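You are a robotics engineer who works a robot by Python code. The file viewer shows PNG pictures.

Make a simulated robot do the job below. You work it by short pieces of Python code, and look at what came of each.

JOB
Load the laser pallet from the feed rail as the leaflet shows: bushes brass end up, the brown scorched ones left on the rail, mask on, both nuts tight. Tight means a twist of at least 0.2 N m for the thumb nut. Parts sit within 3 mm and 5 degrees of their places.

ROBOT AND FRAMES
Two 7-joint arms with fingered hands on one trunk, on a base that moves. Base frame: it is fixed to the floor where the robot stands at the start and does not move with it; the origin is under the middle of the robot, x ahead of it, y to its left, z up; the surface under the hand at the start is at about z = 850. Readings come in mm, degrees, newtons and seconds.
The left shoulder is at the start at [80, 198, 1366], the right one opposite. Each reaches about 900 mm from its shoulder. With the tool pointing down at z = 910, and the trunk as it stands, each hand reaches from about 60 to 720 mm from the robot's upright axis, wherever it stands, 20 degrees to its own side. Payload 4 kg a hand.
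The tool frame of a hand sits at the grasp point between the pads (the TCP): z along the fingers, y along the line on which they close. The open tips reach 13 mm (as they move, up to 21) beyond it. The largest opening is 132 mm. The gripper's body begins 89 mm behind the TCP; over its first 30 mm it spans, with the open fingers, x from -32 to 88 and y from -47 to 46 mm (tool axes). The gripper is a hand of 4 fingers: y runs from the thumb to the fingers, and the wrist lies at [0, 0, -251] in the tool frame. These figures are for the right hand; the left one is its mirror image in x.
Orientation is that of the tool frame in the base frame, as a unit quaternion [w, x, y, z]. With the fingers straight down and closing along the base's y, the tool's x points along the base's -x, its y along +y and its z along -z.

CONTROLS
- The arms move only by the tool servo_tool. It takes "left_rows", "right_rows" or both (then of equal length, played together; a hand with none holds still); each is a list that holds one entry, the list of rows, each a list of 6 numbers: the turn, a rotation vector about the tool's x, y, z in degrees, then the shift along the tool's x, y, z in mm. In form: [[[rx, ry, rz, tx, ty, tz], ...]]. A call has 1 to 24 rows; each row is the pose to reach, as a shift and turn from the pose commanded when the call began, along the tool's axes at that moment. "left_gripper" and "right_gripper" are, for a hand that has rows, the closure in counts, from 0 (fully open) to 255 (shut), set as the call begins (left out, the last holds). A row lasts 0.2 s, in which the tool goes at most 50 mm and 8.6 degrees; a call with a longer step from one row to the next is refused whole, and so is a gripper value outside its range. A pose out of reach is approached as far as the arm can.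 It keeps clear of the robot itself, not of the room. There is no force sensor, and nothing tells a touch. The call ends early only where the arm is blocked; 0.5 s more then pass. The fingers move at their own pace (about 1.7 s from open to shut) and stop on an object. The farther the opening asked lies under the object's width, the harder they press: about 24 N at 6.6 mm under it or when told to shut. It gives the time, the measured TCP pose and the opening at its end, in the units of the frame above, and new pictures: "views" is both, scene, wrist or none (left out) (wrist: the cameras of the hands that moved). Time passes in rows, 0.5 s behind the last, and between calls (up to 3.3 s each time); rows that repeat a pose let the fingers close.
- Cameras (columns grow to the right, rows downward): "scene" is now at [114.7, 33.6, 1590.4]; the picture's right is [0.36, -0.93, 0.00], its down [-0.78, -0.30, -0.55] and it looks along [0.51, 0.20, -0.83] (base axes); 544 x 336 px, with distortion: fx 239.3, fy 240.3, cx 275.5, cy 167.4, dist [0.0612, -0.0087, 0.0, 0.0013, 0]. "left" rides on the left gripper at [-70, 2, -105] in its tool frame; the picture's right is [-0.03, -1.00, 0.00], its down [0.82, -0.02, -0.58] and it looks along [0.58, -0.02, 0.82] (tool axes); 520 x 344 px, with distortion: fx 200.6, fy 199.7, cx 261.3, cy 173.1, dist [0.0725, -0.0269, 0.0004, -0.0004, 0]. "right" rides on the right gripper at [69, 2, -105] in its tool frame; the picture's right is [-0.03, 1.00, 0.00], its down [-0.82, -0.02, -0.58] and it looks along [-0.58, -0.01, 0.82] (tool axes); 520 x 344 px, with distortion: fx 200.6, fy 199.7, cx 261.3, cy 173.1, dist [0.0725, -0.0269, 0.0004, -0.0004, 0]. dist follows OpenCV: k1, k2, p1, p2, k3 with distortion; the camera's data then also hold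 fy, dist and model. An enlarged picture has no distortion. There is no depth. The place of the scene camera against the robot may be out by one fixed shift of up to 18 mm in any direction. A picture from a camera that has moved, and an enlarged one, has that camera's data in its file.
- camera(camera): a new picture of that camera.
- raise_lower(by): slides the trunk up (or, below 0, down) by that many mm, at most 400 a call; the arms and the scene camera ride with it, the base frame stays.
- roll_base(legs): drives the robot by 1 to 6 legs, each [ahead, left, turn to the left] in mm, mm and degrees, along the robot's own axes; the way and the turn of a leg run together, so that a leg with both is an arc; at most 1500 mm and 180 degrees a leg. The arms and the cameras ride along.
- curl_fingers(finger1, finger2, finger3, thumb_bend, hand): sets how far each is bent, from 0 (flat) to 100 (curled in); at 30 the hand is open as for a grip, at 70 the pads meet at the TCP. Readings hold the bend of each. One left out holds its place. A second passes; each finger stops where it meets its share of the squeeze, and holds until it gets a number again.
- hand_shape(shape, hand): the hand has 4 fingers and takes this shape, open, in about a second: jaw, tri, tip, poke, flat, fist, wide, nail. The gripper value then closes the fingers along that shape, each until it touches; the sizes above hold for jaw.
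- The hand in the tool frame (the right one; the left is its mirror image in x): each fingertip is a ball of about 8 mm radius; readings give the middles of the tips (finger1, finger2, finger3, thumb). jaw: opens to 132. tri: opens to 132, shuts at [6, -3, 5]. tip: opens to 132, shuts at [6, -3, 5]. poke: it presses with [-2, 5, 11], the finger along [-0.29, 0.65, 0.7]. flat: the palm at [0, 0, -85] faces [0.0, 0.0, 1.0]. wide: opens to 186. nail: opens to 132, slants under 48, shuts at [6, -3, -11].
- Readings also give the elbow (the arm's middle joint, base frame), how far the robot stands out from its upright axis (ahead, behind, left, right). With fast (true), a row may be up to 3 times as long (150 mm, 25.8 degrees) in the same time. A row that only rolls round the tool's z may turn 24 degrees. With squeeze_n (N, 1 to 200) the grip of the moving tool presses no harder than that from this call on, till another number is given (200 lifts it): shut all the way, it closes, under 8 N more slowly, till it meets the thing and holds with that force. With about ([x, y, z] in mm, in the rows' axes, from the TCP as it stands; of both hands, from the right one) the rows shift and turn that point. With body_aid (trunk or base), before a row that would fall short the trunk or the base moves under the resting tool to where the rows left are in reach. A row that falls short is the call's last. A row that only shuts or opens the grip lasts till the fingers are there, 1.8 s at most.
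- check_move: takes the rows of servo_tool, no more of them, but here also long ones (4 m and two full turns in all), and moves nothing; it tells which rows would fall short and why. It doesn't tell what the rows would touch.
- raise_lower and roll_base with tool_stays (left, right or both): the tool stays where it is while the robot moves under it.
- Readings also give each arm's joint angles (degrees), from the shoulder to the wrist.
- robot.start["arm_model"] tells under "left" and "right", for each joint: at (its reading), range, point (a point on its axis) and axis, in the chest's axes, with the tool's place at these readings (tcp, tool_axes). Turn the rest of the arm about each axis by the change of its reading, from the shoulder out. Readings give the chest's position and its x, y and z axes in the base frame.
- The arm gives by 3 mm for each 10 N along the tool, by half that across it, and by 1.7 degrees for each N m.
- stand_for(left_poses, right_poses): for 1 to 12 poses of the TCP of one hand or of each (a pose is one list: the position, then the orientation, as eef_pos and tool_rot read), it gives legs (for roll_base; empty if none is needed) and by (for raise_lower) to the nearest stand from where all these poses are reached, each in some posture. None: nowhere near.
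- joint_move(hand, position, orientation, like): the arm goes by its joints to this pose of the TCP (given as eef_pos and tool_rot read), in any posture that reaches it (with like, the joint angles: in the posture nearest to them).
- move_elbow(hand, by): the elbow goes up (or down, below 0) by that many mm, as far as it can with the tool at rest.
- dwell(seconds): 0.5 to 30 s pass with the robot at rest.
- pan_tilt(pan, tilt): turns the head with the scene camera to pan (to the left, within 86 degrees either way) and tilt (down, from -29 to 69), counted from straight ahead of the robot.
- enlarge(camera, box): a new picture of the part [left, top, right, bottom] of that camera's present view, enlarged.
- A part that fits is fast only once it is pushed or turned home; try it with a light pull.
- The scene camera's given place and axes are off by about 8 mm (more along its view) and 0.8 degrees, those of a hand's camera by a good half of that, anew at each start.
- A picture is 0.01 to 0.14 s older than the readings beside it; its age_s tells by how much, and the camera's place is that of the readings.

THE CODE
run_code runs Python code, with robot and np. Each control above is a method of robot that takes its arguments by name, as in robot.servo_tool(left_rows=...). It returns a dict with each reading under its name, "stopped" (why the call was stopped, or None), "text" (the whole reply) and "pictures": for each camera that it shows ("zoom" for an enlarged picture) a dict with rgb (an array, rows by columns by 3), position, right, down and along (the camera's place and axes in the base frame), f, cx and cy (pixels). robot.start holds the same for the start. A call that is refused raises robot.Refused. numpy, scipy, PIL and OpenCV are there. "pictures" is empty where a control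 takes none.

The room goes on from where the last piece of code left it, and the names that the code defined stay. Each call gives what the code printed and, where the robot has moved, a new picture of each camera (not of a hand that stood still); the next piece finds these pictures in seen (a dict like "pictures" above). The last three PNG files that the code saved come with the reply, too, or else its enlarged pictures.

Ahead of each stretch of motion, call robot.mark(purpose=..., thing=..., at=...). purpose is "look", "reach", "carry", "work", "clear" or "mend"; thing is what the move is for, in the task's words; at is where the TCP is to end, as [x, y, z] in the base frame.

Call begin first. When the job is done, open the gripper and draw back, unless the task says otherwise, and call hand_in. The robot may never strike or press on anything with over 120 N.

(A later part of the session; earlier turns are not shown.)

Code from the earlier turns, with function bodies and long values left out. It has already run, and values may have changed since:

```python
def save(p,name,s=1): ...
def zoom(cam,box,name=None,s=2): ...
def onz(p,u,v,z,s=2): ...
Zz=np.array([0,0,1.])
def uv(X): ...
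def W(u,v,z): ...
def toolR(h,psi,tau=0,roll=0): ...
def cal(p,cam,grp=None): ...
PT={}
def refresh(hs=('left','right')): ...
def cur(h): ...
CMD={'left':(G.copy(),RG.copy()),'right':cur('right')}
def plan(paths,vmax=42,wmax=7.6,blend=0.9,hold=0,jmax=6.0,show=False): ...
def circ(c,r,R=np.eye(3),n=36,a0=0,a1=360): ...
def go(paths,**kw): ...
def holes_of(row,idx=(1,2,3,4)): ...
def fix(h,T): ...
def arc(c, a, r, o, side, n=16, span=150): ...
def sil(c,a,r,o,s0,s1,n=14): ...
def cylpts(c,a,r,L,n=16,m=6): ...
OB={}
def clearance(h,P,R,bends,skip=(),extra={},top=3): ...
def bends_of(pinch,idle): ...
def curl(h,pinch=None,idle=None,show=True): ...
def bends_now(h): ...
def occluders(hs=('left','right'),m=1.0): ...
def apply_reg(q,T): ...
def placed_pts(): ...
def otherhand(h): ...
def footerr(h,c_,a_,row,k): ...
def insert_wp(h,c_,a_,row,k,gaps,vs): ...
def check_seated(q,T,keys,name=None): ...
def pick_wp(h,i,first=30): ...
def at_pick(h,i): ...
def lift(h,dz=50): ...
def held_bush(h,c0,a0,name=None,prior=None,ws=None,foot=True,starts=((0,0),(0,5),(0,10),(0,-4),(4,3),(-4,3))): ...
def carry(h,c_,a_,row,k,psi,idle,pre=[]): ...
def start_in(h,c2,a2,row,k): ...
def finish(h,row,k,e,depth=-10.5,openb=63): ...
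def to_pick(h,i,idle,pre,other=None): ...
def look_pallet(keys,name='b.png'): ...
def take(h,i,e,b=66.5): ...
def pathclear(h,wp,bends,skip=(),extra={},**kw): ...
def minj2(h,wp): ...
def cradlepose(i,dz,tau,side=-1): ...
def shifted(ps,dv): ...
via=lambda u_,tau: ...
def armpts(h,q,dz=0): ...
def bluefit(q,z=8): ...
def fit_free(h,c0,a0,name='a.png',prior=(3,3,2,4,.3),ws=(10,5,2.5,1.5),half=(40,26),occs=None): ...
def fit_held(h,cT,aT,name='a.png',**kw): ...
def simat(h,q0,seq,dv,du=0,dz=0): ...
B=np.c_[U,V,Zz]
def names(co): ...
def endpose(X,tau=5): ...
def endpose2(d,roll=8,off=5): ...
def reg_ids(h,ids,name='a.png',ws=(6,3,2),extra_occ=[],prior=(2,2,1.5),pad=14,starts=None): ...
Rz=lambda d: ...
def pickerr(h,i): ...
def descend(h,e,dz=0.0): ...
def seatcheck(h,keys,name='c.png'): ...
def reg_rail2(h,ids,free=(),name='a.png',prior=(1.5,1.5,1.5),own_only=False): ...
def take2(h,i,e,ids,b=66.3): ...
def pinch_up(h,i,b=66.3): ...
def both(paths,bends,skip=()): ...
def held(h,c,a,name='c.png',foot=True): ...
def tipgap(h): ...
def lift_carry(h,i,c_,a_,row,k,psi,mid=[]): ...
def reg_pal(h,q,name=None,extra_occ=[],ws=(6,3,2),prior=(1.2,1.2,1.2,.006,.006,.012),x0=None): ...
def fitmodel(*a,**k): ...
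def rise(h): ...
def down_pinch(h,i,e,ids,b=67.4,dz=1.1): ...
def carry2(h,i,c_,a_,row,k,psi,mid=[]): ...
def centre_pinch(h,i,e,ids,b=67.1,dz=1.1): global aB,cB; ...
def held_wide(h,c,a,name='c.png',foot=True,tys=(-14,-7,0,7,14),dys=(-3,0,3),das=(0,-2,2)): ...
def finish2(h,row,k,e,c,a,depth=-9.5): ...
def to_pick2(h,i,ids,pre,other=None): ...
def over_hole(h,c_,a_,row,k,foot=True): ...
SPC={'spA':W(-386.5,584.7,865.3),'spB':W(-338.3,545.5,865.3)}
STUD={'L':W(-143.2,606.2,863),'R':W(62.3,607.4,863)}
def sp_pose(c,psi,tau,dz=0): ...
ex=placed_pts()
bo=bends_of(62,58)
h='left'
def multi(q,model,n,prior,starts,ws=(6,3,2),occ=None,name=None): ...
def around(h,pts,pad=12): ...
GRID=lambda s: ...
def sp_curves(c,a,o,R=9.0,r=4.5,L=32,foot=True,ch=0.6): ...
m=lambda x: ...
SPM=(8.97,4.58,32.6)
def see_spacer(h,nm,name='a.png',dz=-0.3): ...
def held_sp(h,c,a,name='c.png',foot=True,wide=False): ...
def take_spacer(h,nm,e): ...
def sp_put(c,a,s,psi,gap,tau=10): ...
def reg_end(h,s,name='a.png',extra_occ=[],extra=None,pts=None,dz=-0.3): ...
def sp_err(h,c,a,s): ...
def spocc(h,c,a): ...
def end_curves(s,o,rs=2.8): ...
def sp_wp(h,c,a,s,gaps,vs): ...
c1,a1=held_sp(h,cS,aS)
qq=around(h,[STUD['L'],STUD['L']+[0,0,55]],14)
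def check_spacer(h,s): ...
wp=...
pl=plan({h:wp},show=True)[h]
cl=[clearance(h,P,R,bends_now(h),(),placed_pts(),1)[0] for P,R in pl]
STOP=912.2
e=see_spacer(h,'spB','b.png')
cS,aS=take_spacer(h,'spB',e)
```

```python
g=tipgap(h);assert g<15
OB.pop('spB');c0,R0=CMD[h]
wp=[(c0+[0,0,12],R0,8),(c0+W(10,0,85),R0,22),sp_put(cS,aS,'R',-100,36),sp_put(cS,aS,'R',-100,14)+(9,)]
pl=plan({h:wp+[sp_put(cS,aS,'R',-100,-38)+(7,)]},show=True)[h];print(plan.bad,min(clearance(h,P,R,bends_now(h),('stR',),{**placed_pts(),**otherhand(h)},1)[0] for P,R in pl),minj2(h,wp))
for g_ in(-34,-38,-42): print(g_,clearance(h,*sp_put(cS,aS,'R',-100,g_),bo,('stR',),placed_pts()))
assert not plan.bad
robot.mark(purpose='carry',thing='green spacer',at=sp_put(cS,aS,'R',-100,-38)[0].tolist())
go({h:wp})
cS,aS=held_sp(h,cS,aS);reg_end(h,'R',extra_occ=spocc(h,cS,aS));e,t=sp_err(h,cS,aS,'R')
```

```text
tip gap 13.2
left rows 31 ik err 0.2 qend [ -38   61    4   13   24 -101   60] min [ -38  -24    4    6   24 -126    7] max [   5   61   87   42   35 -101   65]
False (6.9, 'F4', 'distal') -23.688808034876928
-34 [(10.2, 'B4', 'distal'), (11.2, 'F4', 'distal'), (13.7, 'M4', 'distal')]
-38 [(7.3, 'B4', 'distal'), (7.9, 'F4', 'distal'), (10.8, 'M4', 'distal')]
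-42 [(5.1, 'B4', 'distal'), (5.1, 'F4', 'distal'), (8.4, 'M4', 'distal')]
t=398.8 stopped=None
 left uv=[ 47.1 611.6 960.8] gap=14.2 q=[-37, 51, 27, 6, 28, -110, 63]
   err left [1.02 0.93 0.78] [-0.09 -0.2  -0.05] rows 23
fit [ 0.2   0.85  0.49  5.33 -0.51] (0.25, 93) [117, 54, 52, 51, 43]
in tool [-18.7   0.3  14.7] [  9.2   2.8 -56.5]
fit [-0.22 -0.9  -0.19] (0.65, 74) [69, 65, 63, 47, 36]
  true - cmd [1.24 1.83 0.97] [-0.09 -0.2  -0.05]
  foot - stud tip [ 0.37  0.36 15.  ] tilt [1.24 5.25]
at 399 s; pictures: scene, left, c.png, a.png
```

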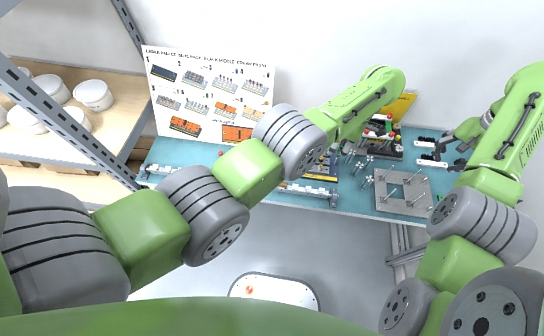

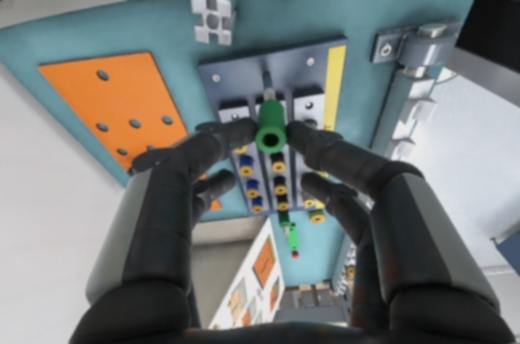

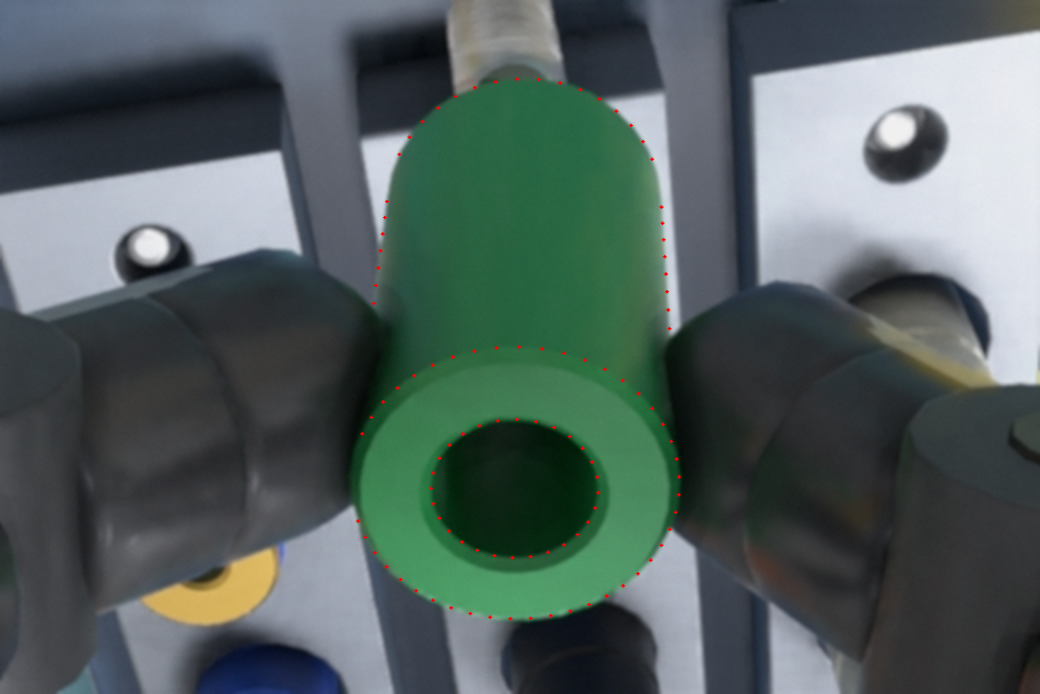

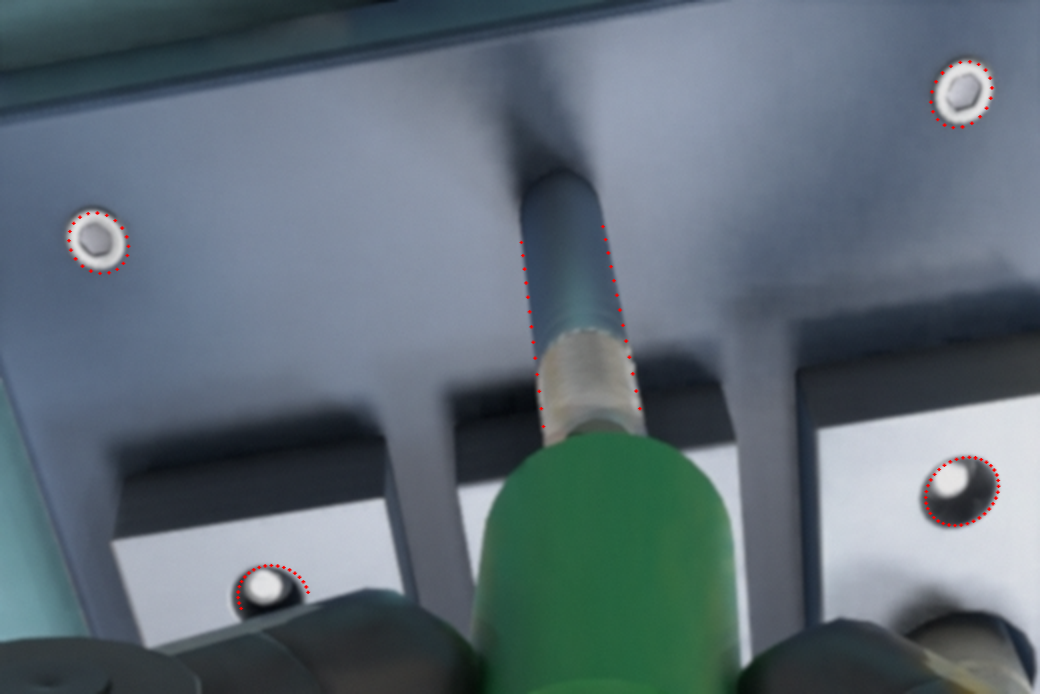

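```python
def stud_extra(s): return lambda o:[arc(STUD[s],Zz,3.9,o,1,span=130),arc(STUD[s]+[0,0,STOP-863],Zz,2.93,o,1,span=100)]
refresh([h]);s='R';q=around(h,[PT['scF'+s],PT['scB'+s],STUD[s]+[0,0,50]]+[holes_of(r_,[5])[0].mean(0) for r_ in 'FB'],9);o=q['position'];Cs=end_curves(s,o)+stud_extra(s)(o)
P,R=cur(h);occ=occluders([h])+[(P+R@(cS-aS*7),P+R@(cS+aS*7),9.2)]
x=multi(q,lambda x:[C+B@x for C in Cs],3,[2,2,2],[np.array([a,-0.9,b]) for a in(-1,0,1,2) for b in(-1,0.5,2)],ws=(8,4,2),occ=occ,name='a.png');fix(h,(np.eye(3),B@x));e,t=sp_err(h,cS,aS,'R')
```

```text
fit [ 1.35 -0.88  2.79] (0.34, 95) [123, 115, 114, 113, 112]
  true - cmd [-0.33  1.81 -2.02] [-0.09 -0.2  -0.05]
  foot - stud tip [-1.19  0.34 12.02] tilt [1.24 5.25]
at 399 s; pictures: a.png
```

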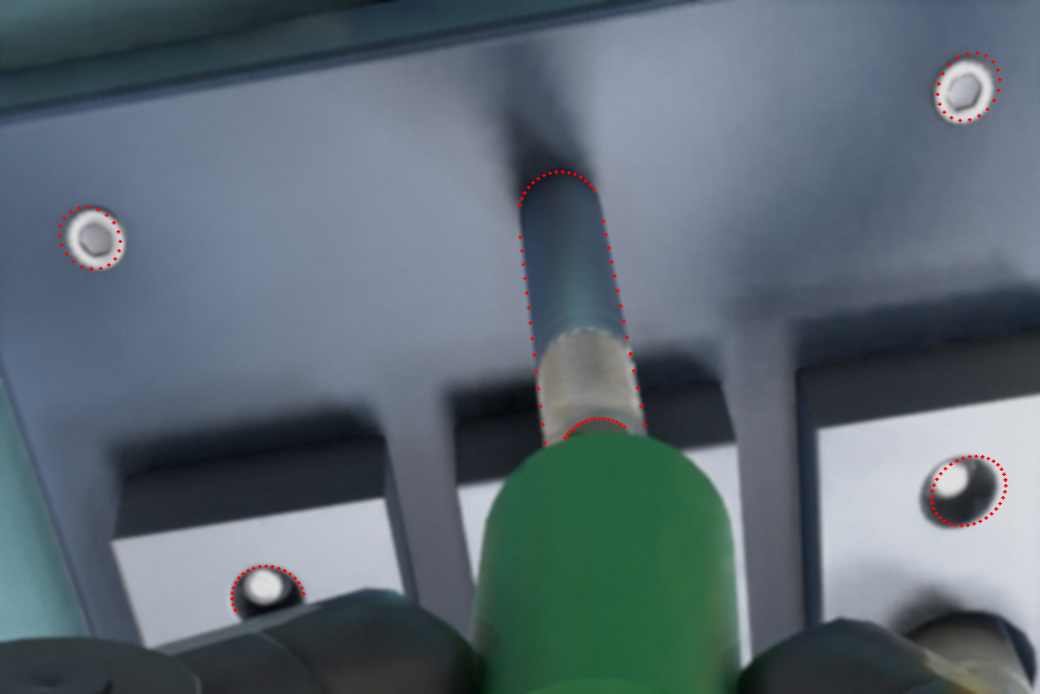

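```python
def reg_end2(h,s,occ_extra,name='a.png'):
    refresh([h]);q=around(h,[PT['scF'+s],PT['scB'+s],STUD[s]+[0,0,50]],12);o=q['position'];d0=uv(cur(h)[0]-CMD[h][0]);occ=occluders([h])+occ_extra
    sc=lambda x:[circ(PT[k+s]+B@x[:3],2.8+x[3],n=24) for k in('scF','scB')]
    x=multi(q,sc,4,[3,3,3,.15],[d0+g for g in GRID(1.2)],ws=(6,3,2),occ=occ)
    Cs=sil(STUD[s],Zz,3.9,o,4,46)+stud_extra(s)(o)
    y=multi(q,lambda y:[C+B@(x[:3]+[y[0],y[1],0]) for C in Cs],2,[1,1],[np.array([a,b]) for a in(0,-.6,.6) for b in(0,-.6,.6)],ws=(5,3,2),occ=occ,name=name)
    fix(h,(np.eye(3),B@(x[:3]+[y[0],y[1],0])))
def spocc(h,c,a):
    P,R=cur(h);return [(P+R@(c-a*7),P+R@(c+a*7),9.2)]
reg_end2(h,'R',spocc(h,cS,aS));e,t=sp_err(h,cS,aS,'R')
```

```text
fit [ 0.34 -0.99  0.71 -0.19] (0.17, 48) [72, 71, 47, 40, 31]
fit [0.02 0.03] (0.27, 48) [62, 62, 62, 62, 62]
  true - cmd [0.66 1.89 0.07] [-0.09 -0.2  -0.05]
  foot - stud tip [-0.2   0.42 14.1 ] tilt [1.24 5.25]
at 399 s; pictures: a.png
```

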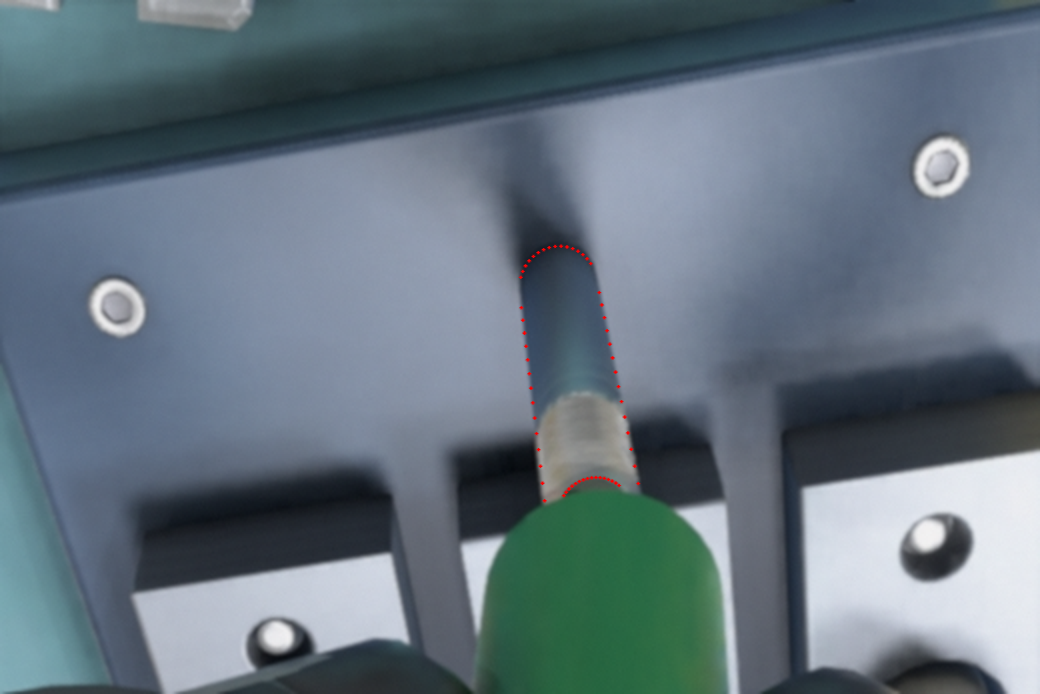

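```python
wp=sp_wp(h,cS,aS,'R',[3.5],[4]);print(minj2(h,wp),plan({h:wp+sp_wp(h,cS,aS,'R',[-38],[7])},show=True) is None,plan.bad)
go({h:wp},blend=0.4,wmax=3)
cS,aS=held_sp(h,cS,aS);reg_end2(h,'R',spocc(h,cS,aS));e,t=sp_err(h,cS,aS,'R')
assert np.abs(e[:2]).max()<2 and np.abs(t).max()<2.5
go({h:sp_wp(h,cS,aS,'R',[1.5,-4.5],[2,2.5])},blend=0.3,wmax=3,quiet=True)
c1,a1=held_sp(h,cS,aS);reg_end2(h,'R',spocc(h,c1,a1),'b.png');e,t=sp_err(h,c1,a1,'R')
```

```text
left rows 11 ik err 0.2 qend [ -39   40   32   11   22 -102   62] min [ -39   37   28    6   22 -111   62] max [ -38   50   40   11   28 -102   64]
37.30226822159393 False False
t=400.3 stopped=None
 left uv=[ 46.5 608.2 948.8] gap=14.2 q=[-39, 36, 39, 14, 26, -111, 65]
   err left [ 0.96  1.03 -0.61] [ 0.25 -0.3  -0.2 ] rows 4
fit [ 0.16  0.03 -0.14  0.01  0.09] (0.2, 98) [150, 138, 135, 135, 134]
in tool [-18.8   0.4  14.5] [  9.2   2.8 -56.5]
fit [ 1.22 -0.13 -0.68 -0.14] (0.25, 41) [55, 53, 51, 51, 51]
fit [ 0.46 -0.02] (0.14, 36) [56, 56, 56, 55, 55]
  true - cmd [-0.73  1.18  0.07] [ 0.25 -0.3  -0.2 ]
  foot - stud tip [-1.15 -0.56  3.69] tilt [-0.2  -0.31]
fit [-0.06 -0.02  0.05  0.08 -0.11] (0.24, 98) [140, 133, 132, 131, 131]
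in tool [-18.8   0.3  14.6] [  9.1   2.9 -56.5]
fit [ 1.01 -1.22  0.69 -0.17] (0.27, 47) [61, 59, 59, 59, 59]
fit [ 0.57 -0.08] (0.12, 31) [50, 50, 50, 50, 50]
  true - cmd [-0.89  0.87  0.46] [-0.   -0.44 -0.09]
  foot - stud tip [-0.18 -0.46 -4.13] tilt [-0.02  0.31]
at 402 s; pictures: scene, left, a.png, c.png, b.png
```

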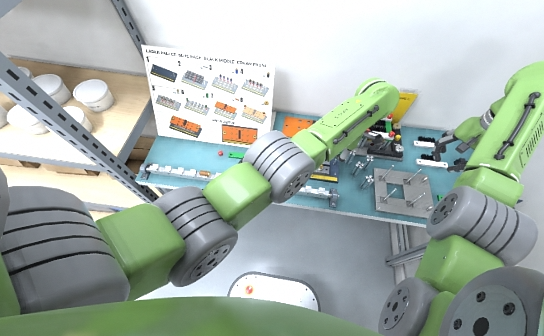

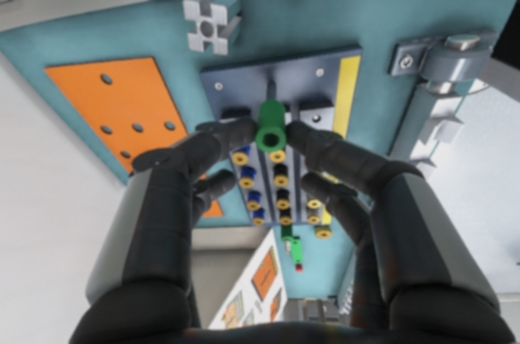

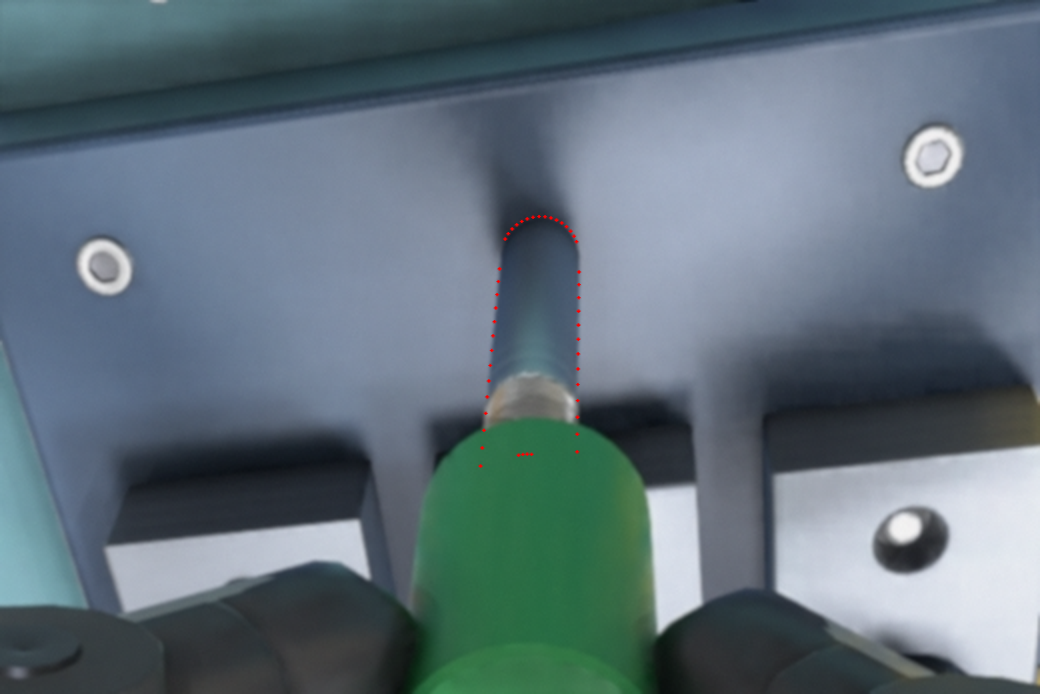

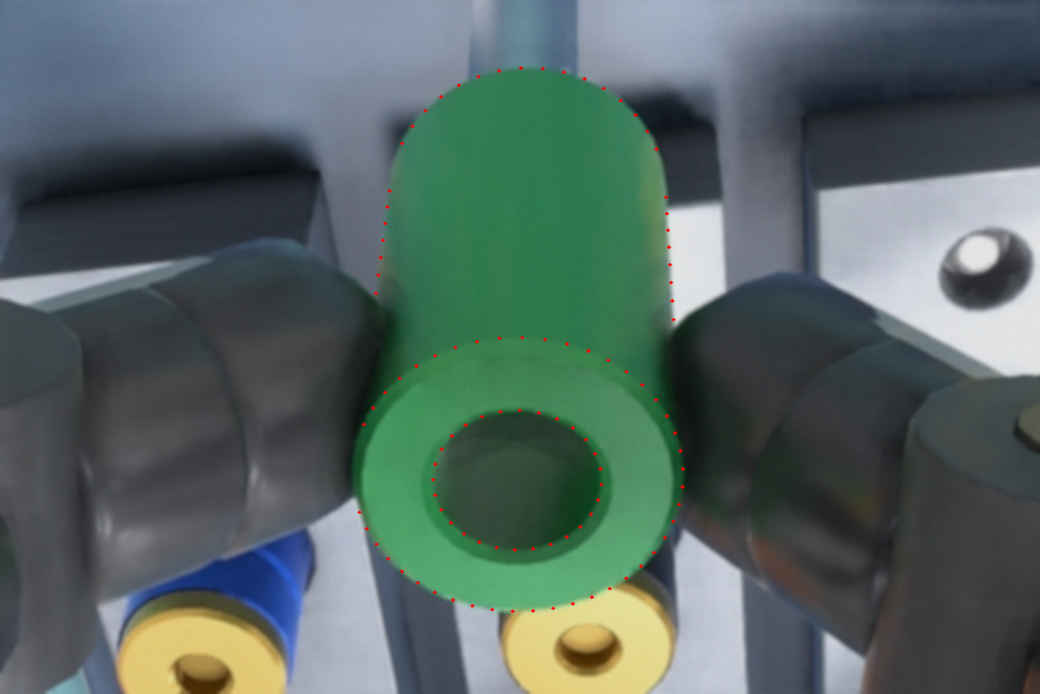

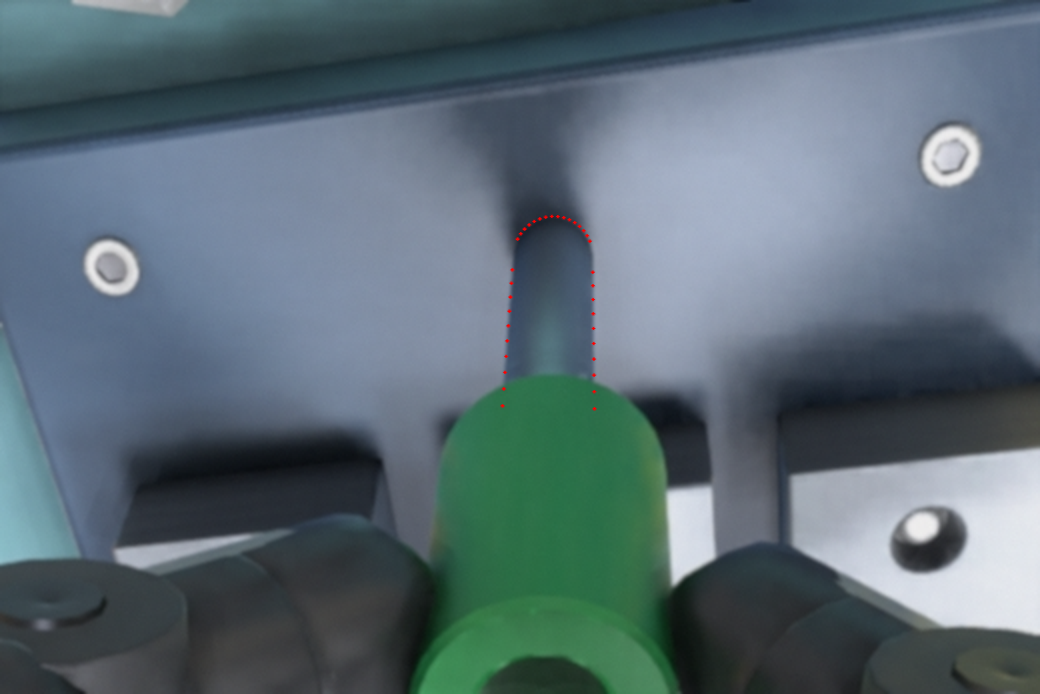

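```python
for g_ in(-38,-41):
    P,R=cur(h);X=STUD['R'].copy();X[2]=STOP+g_+16.3;print(g_,clearance(h,X-R@c1,R,bends_of(61.8,58),('stR',),placed_pts()))
go({h:sp_wp(h,c1,a1,'R',[-20,-39],[5,7])},blend=0.4,wmax=3)
robot.mark(purpose='clear',thing='green spacer',at=(CMD[h][0]+[0,0,50]).tolist())
curl(h,61.8)
OB['spR']=cylpts(STUD['R']+[0,0,16],Zz,9,32)
qq=around(h,[STUD['R'],STUD['R']+[0,0,55]],14);save(qq,'a.png',2)
```

```text
-38 [(5.0, 'F4', 'distal'), (9.0, 'B4', 'distal'), (10.1, 'M4', 'distal')]
-41 [(3.0, 'F4', 'distal'), (7.0, 'B4', 'distal'), (8.7, 'M4', 'distal')]
t=404.0 stopped=None
 left uv=[ 46.9 607.3 907.5] gap=14.2 q=[-39, 41, 28, 14, 22, -103, 62]
   err left [-0.08 -0.85  1.17] [-0.02 -0.19 -0.01] rows 7
curl left None [61.0, 57.0, 57.0, 60.0] [[-17.5, 23.0, 4.7], [18.1, 29.0, 5.5], [18.4, -30.0, 5.6], [-17.9, -24.5, 4.7]]
at 405 s; pictures: scene, left, a.png
```

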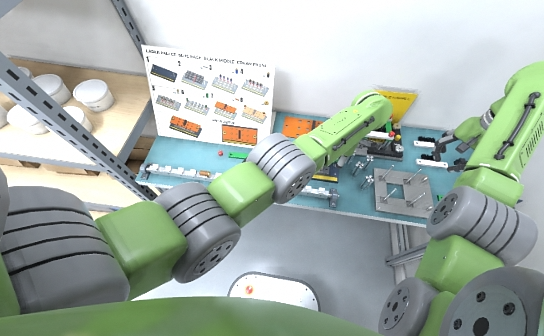

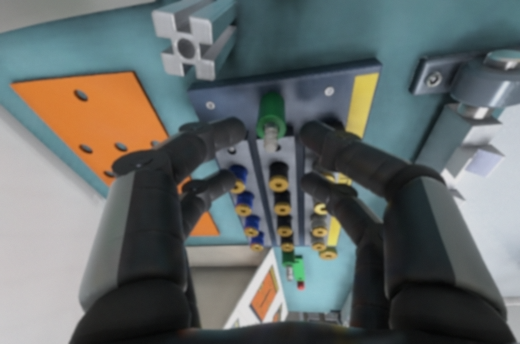

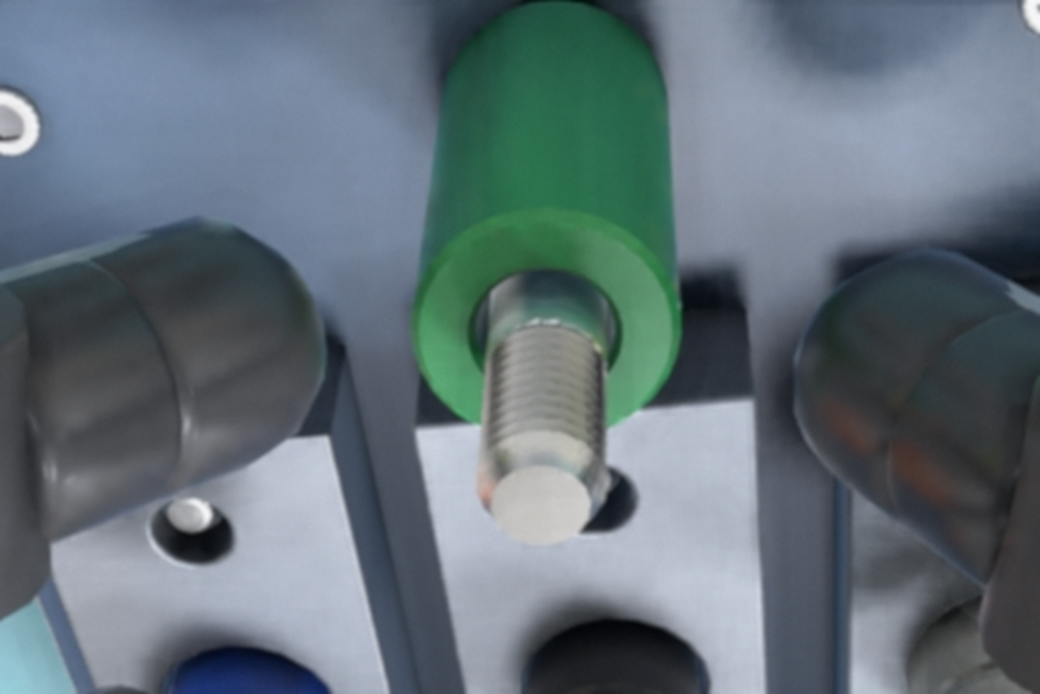

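```python
refresh([h]);s='R'
q=around(h,[PT['scFR'],PT['scBR'],STUD[s]+[0,0,50]],12);d0=uv(cur(h)[0]-CMD[h][0])
xr=multi(q,lambda x:[circ(PT[k+s]+B@x[:3],2.8+x[3],n=24) for k in('scF','scB')],4,[3,3,3,.15],[d0+g for g in GRID(1.2)],occ=occluders([h]))
TR=(np.eye(3),B@xr[:3])
q=apply_reg(around(h,[STUD[s],STUD[s]+[0,0,55]],14),TR);o=q['position']
y=multi(q,lambda y:sp_curves(STUD[s]+[0,0,16]+B@y,Zz,o,*SPM)[:3]+sp_curves(STUD[s]+[0,0,16]+B@y,Zz,o,*SPM)[4:],3,[.1,.4,2],[np.array([0,0,z]) for z in(0,-1,1,2)],occ=occluders([h])+[(STUD[s]+[0,0,34],STUD[s]+[0,0,48],4.5)])
t=multi(q,lambda y:[circ(STUD[s]+[0,0,STOP-863]+B@y[:3],2.93+y[3],n=30)]+sil(STUD[s]+B@y[:3],Zz,3.9,o,38,47),4,[.1,.6,2,.3],[np.array([0,0,z]) for z in(0,-1,1)])
qP=apply_reg(cal(zoom('left',[130,0,260,90],'a.png'),'left'),TR)
qM=cal(zoom('scene',[278,108,348,150],'b.png'),'scene')
qM2=apply_reg(cal(zoom('left',[0,60,180,200],'c.png'),'left'),TR)
```

```text
fit [ 0.43 -1.84  0.87 -0.13] (0.25, 48) [66, 66, 65, 65, 57]
fit [ 0.31  0.12 -1.15] (0.34, 73) [87, 86, 68, 66]
fit [-0.01  0.1  -0.07  0.03] (0.26, 53) [69, 69, 69]
at 405 s; pictures: a.png, b.png, c.png
```

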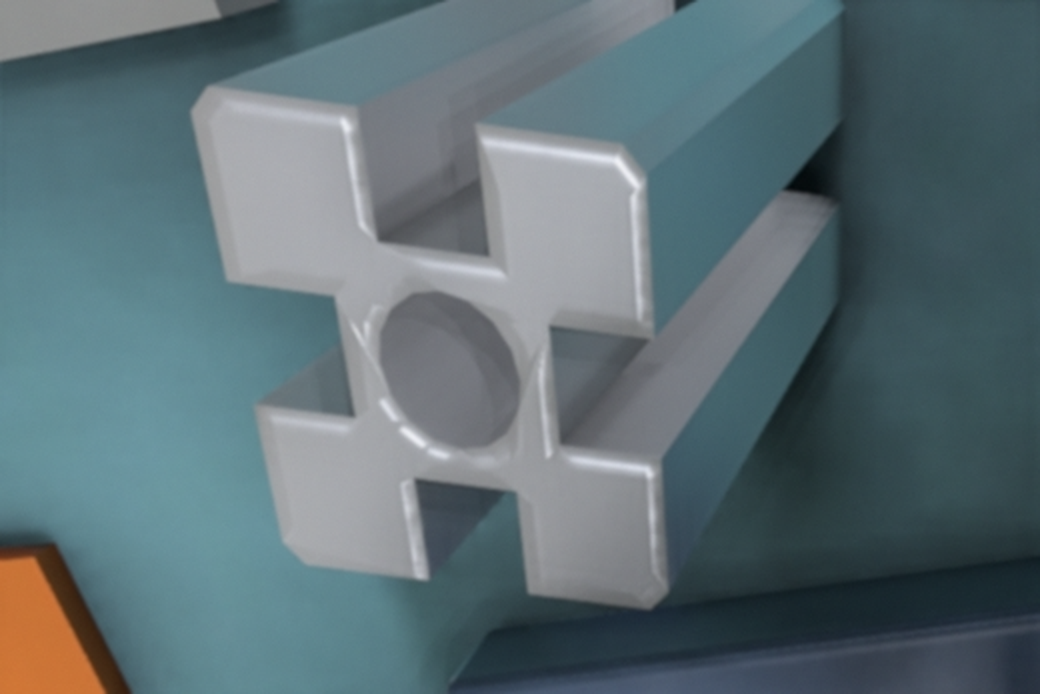

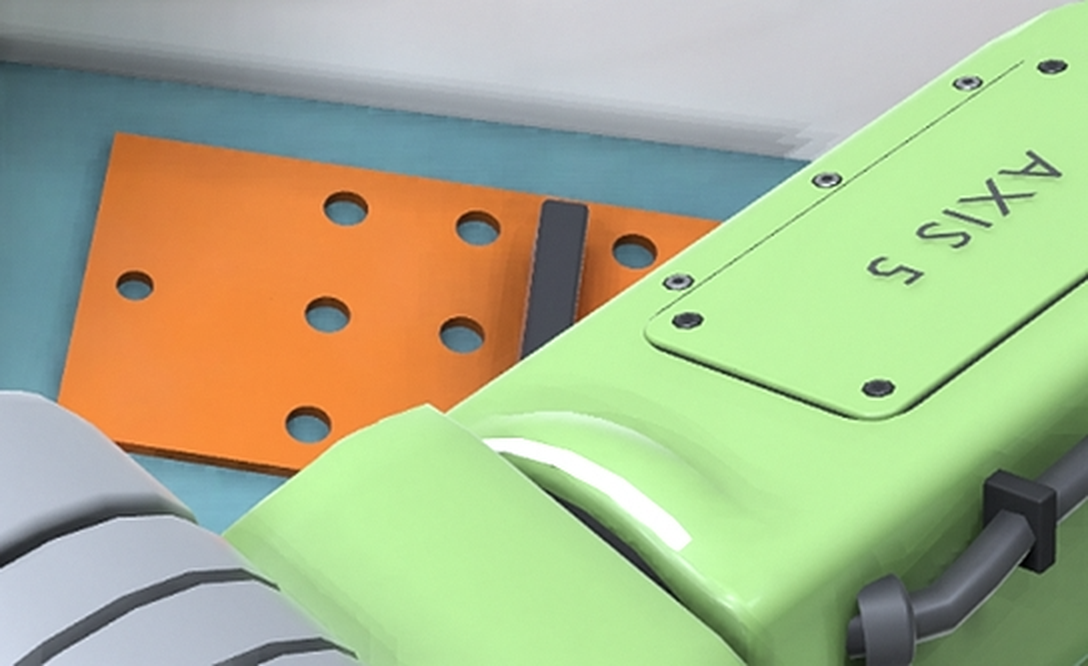

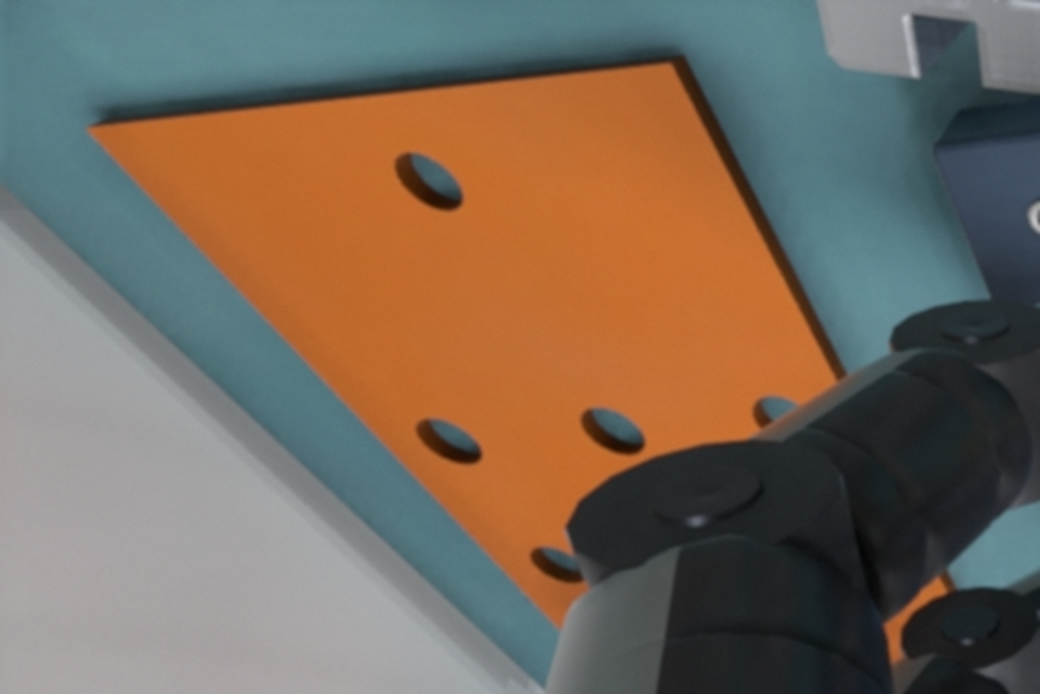

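```python
import inspect
p=robot.camera(camera='scene')['pictures']['scene'];save(p,'s.png',2)
pr=robot.camera(camera='right')['pictures']['right'];save(pr,'r.png',2)
pl_=robot.camera(camera='left')['pictures']['left'];save(pl_,'l.png',2)
```

```text
at 405 s; pictures: s.png, r.png, l.png
```

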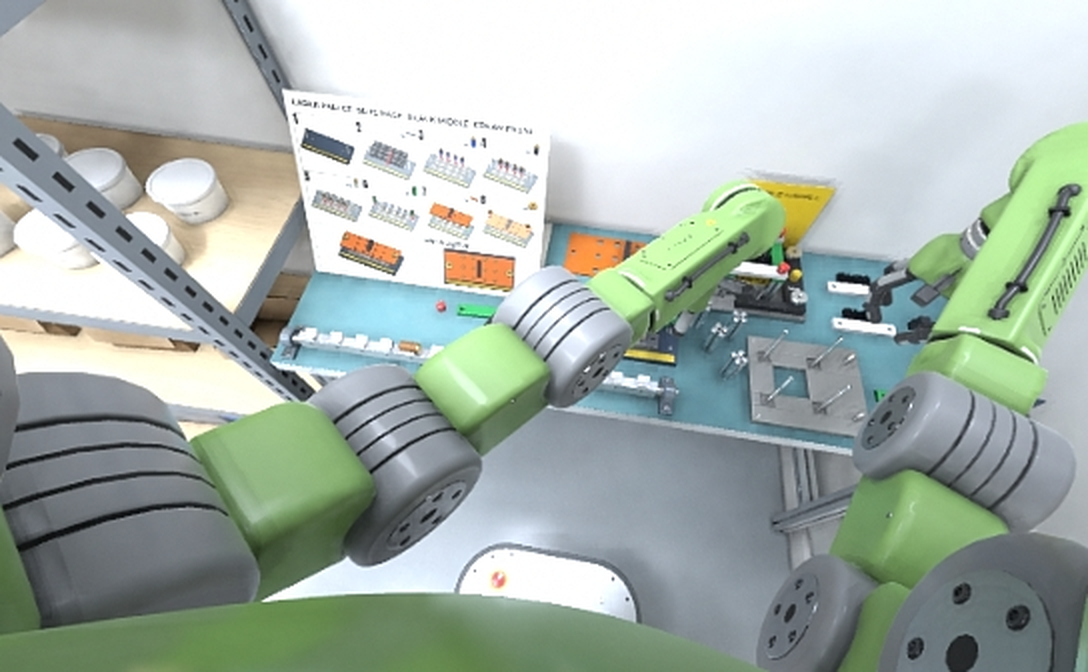

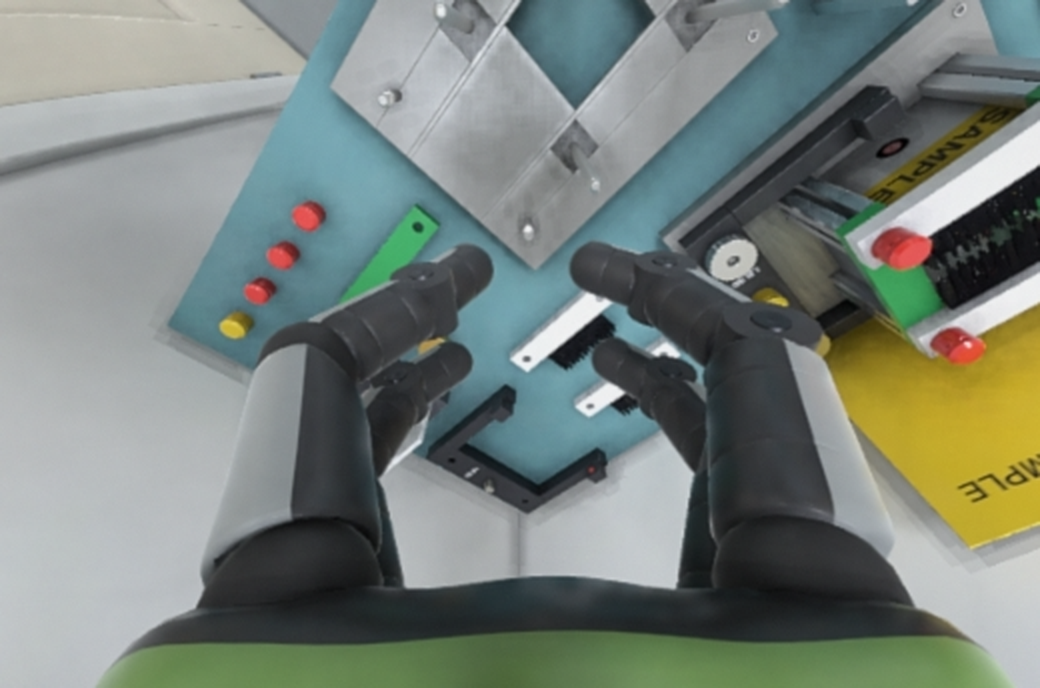

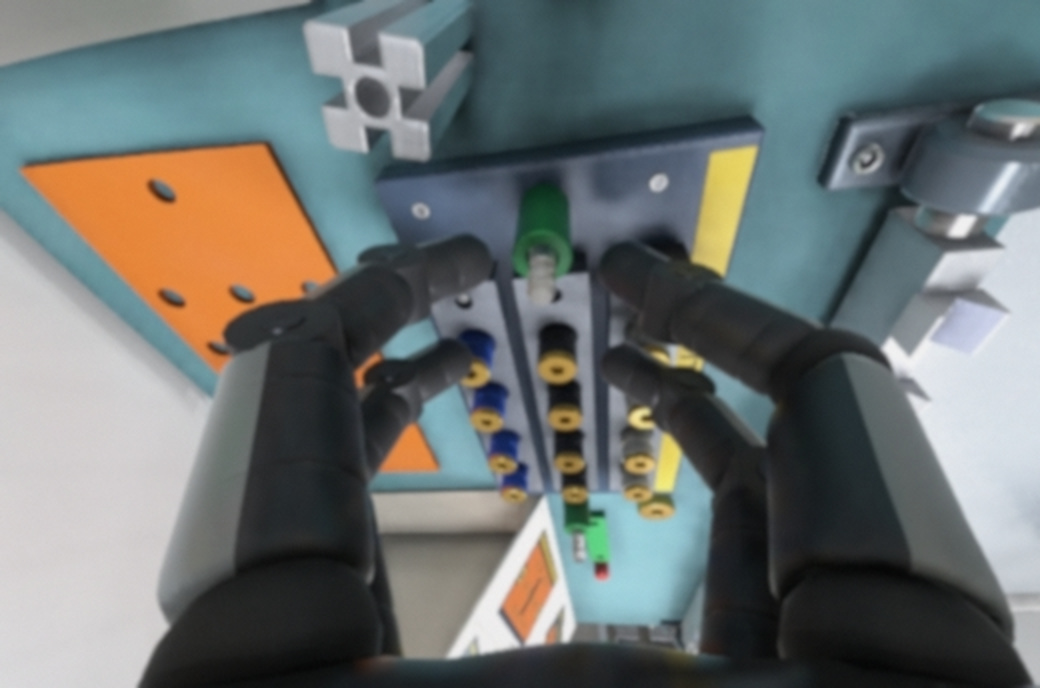

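```python
zoom('scene',[160,90,280,155],'a.png')
zoom('scene',[205,92,275,148],'b.png')
q=qP
for c in [(200,95),(640,160),(665,605),(295,555),(448,370)]: print(uv(onz(q,*c,913)))
for c in [(90,127),(678,62),(428,181)]: print(uv(onz(qM2,*c,852.3)))
save(qM,'c.png',2)
```

```text
[123.3 640.2 913. ]
[118.6 621.8 913. ]
[100.1 626.4 913. ]
[104.9 644.9 913. ]
[111.9 633.5 913. ]
[ 93.6 798.1 852.3]
[ 91.1 700.6 852.3]
[ 79.5 750.8 852.3]
at 405 s; pictures: a.png, b.png, c.png
```

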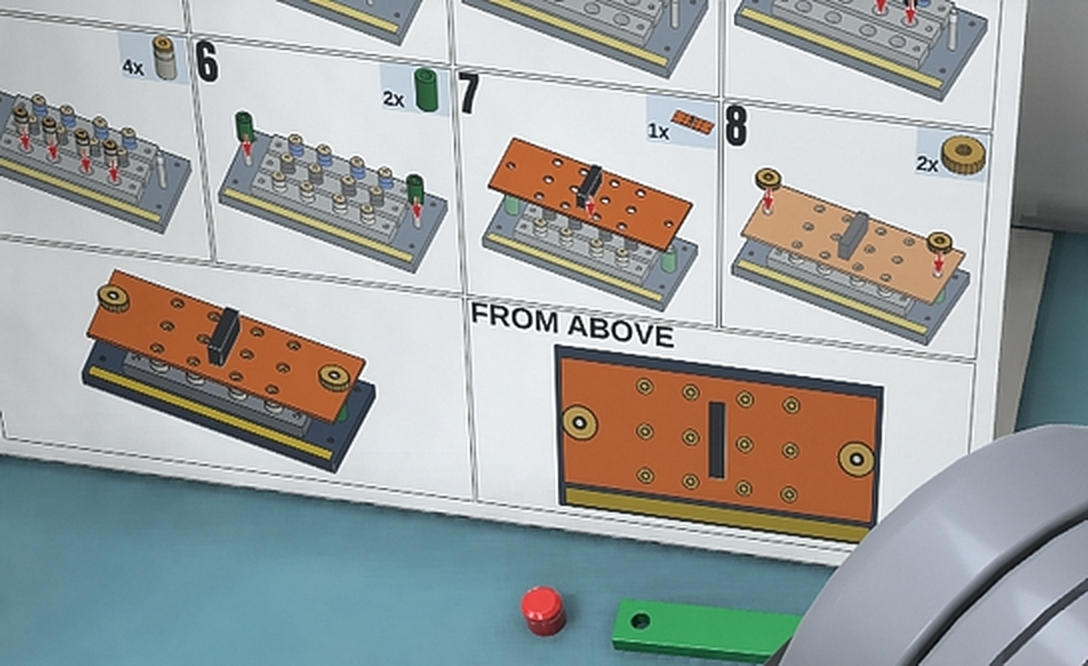

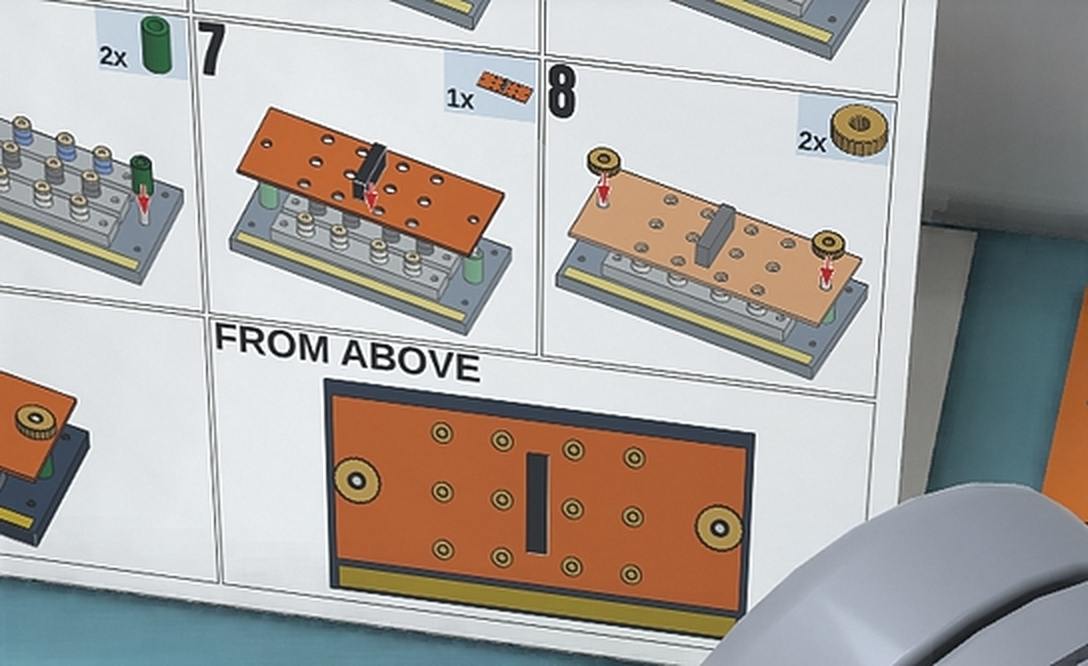

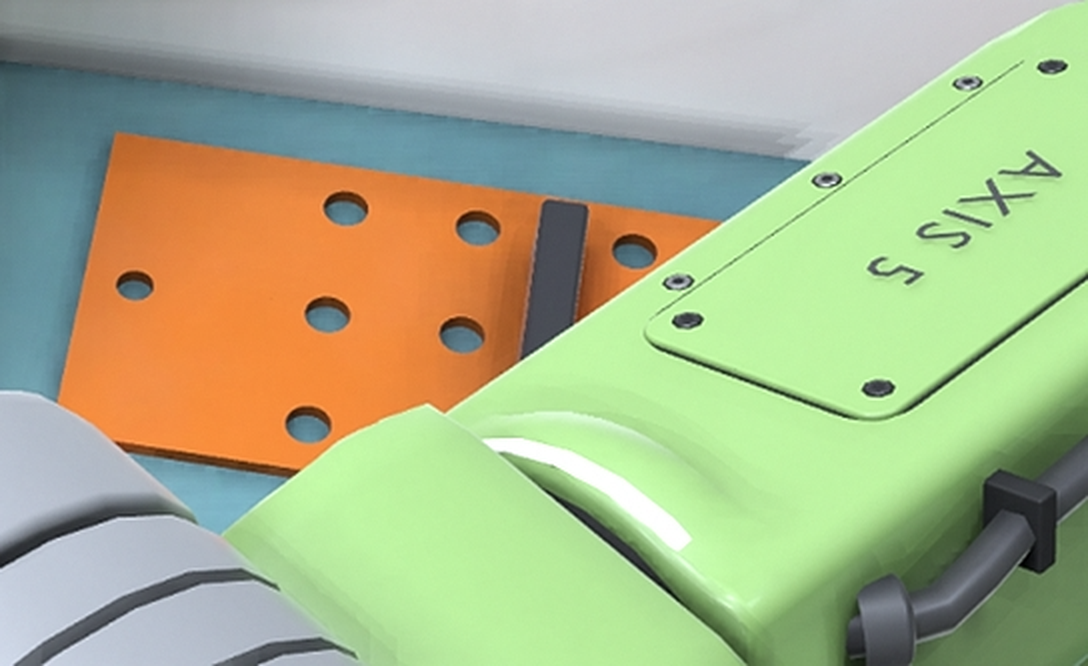

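```python
c1=np.array([onz(qP,*c,913) for c in [(200,95),(640,160),(665,605),(295,555)]]);cc=c1.mean(0);c1=cc+(c1-cc)*20/19
pts=[]
for a,b in zip(c1,np.roll(c1,1,0)):
    for t in np.linspace(0,1,8): 
        for z in np.arange(913,849,-4): pts.append(np.r_[(a+(b-a)*t)[:2],z])
OB['P1']=np.array(pts)
L=uv(OB['leaflet']) if False else np.array([uv(x) for x in OB['leaflet']])
for z in (860,900,950,1000,1050,1100):
    k=np.abs(L[:,2]-z)<6
    if k.any(): print(z,L[k][:,0].max().round(),L[k][:,1].min().round(),L[k][:,1].max().round())
print(L[:,2].max())
for n in ('rail','pallet','greenbar','redcap','handle','nut1','b5','b11'):
    X=np.array([uv(x) for x in OB[n]]);print(n,X.min(0).round(),X.max(0).round())
N1=PT['nut1']
for psi in range(-180,1,15):
    print(psi,clearance('left',np.r_[N1[:2],863.6],toolR('left',psi,0),[62]*4,('nut1',),placed_pts(),3))
```

```text
860 -172.0 637.0 637.0
900 -172.0 666.0 666.0
950 -172.0 702.0 702.0
1000 -172.0 738.0 738.0
1050 -172.0 774.0 774.0
1100 -172.0 810.0 810.0
1100.0
rail [-555.  469.  880.] [ 45. 492. 896.]
pallet [-158.  536.  861.] [ 77. 660. 863.]
greenbar [-319.  579.  850.] [-217.  606.  856.]
redcap [-355.  580.  849.] [-338.  597.  864.]
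handle [-30. 727. 852.] [-18. 782. 882.]
nut1 [-204.  534.  850.] [-177.  562.  862.]
b5 [-376.  472.  892.] [-344.  488.  908.]
b11 [-121.  473.  892.] [-89. 490. 908.]
-180 [(-2.4, 'pallet', 'distal'), (np.float64(1.2), 'table', ''), (6.2, 'greenbar', 'distal')]
-165 [(-5.0, 'pallet', 'distal'), (np.float64(1.2), 'table', ''), (11.4, 'greenbar', 'distal')]
-150 [(-5.0, 'pallet', 'distal'), (np.float64(1.2), 'table', ''), (10.1, 'stL', 'PIP')]
-135 [(-6.1, 'pallet', 'distal'), (np.float64(1.2), 'table', ''), (5.6, 'rail', 'middle')]
-120 [(-4.1, 'pallet', 'distal'), (np.float64(1.2), 'table', ''), (2.5, 'rail', 'middle')]
-105 [(0.3, 'pallet', 'distal'), (np.float64(1.2), 'table', ''), (2.7, 'rail', 'middle')]
-90 [(np.float64(1.2), 'table', ''), (4.5, 'greenbar', 'distal'), (5.9, 'rail', 'middle')]
-75 [(np.float64(1.2), 'table', ''), (2.5, 'pallet', 'distal'), (2.8, 'rail', 'middle')]
-60 [(-3.8, 'pallet', 'distal'), (np.float64(1.2), 'table', ''), (2.5, 'rail', 'middle')]
-45 [(-6.4, 'pallet', 'distal'), (np.float64(1.2), 'table', ''), (5.5, 'rail', 'middle')]
-30 [(-5.6, 'pallet', 'distal'), (np.float64(1.2), 'table', ''), (7.4, 'greenbar', 'distal')]
-15 [(-4.5, 'pallet', 'distal'), (np.float64(1.2), 'table', ''), (4.2, 'greenbar', 'distal')]
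0 [(-2.4, 'pallet', 'distal'), (np.float64(1.2), 'table', ''), (6.2, 'greenbar', 'distal')]
at 405 s; pictures: none, as the robot has not moved
```

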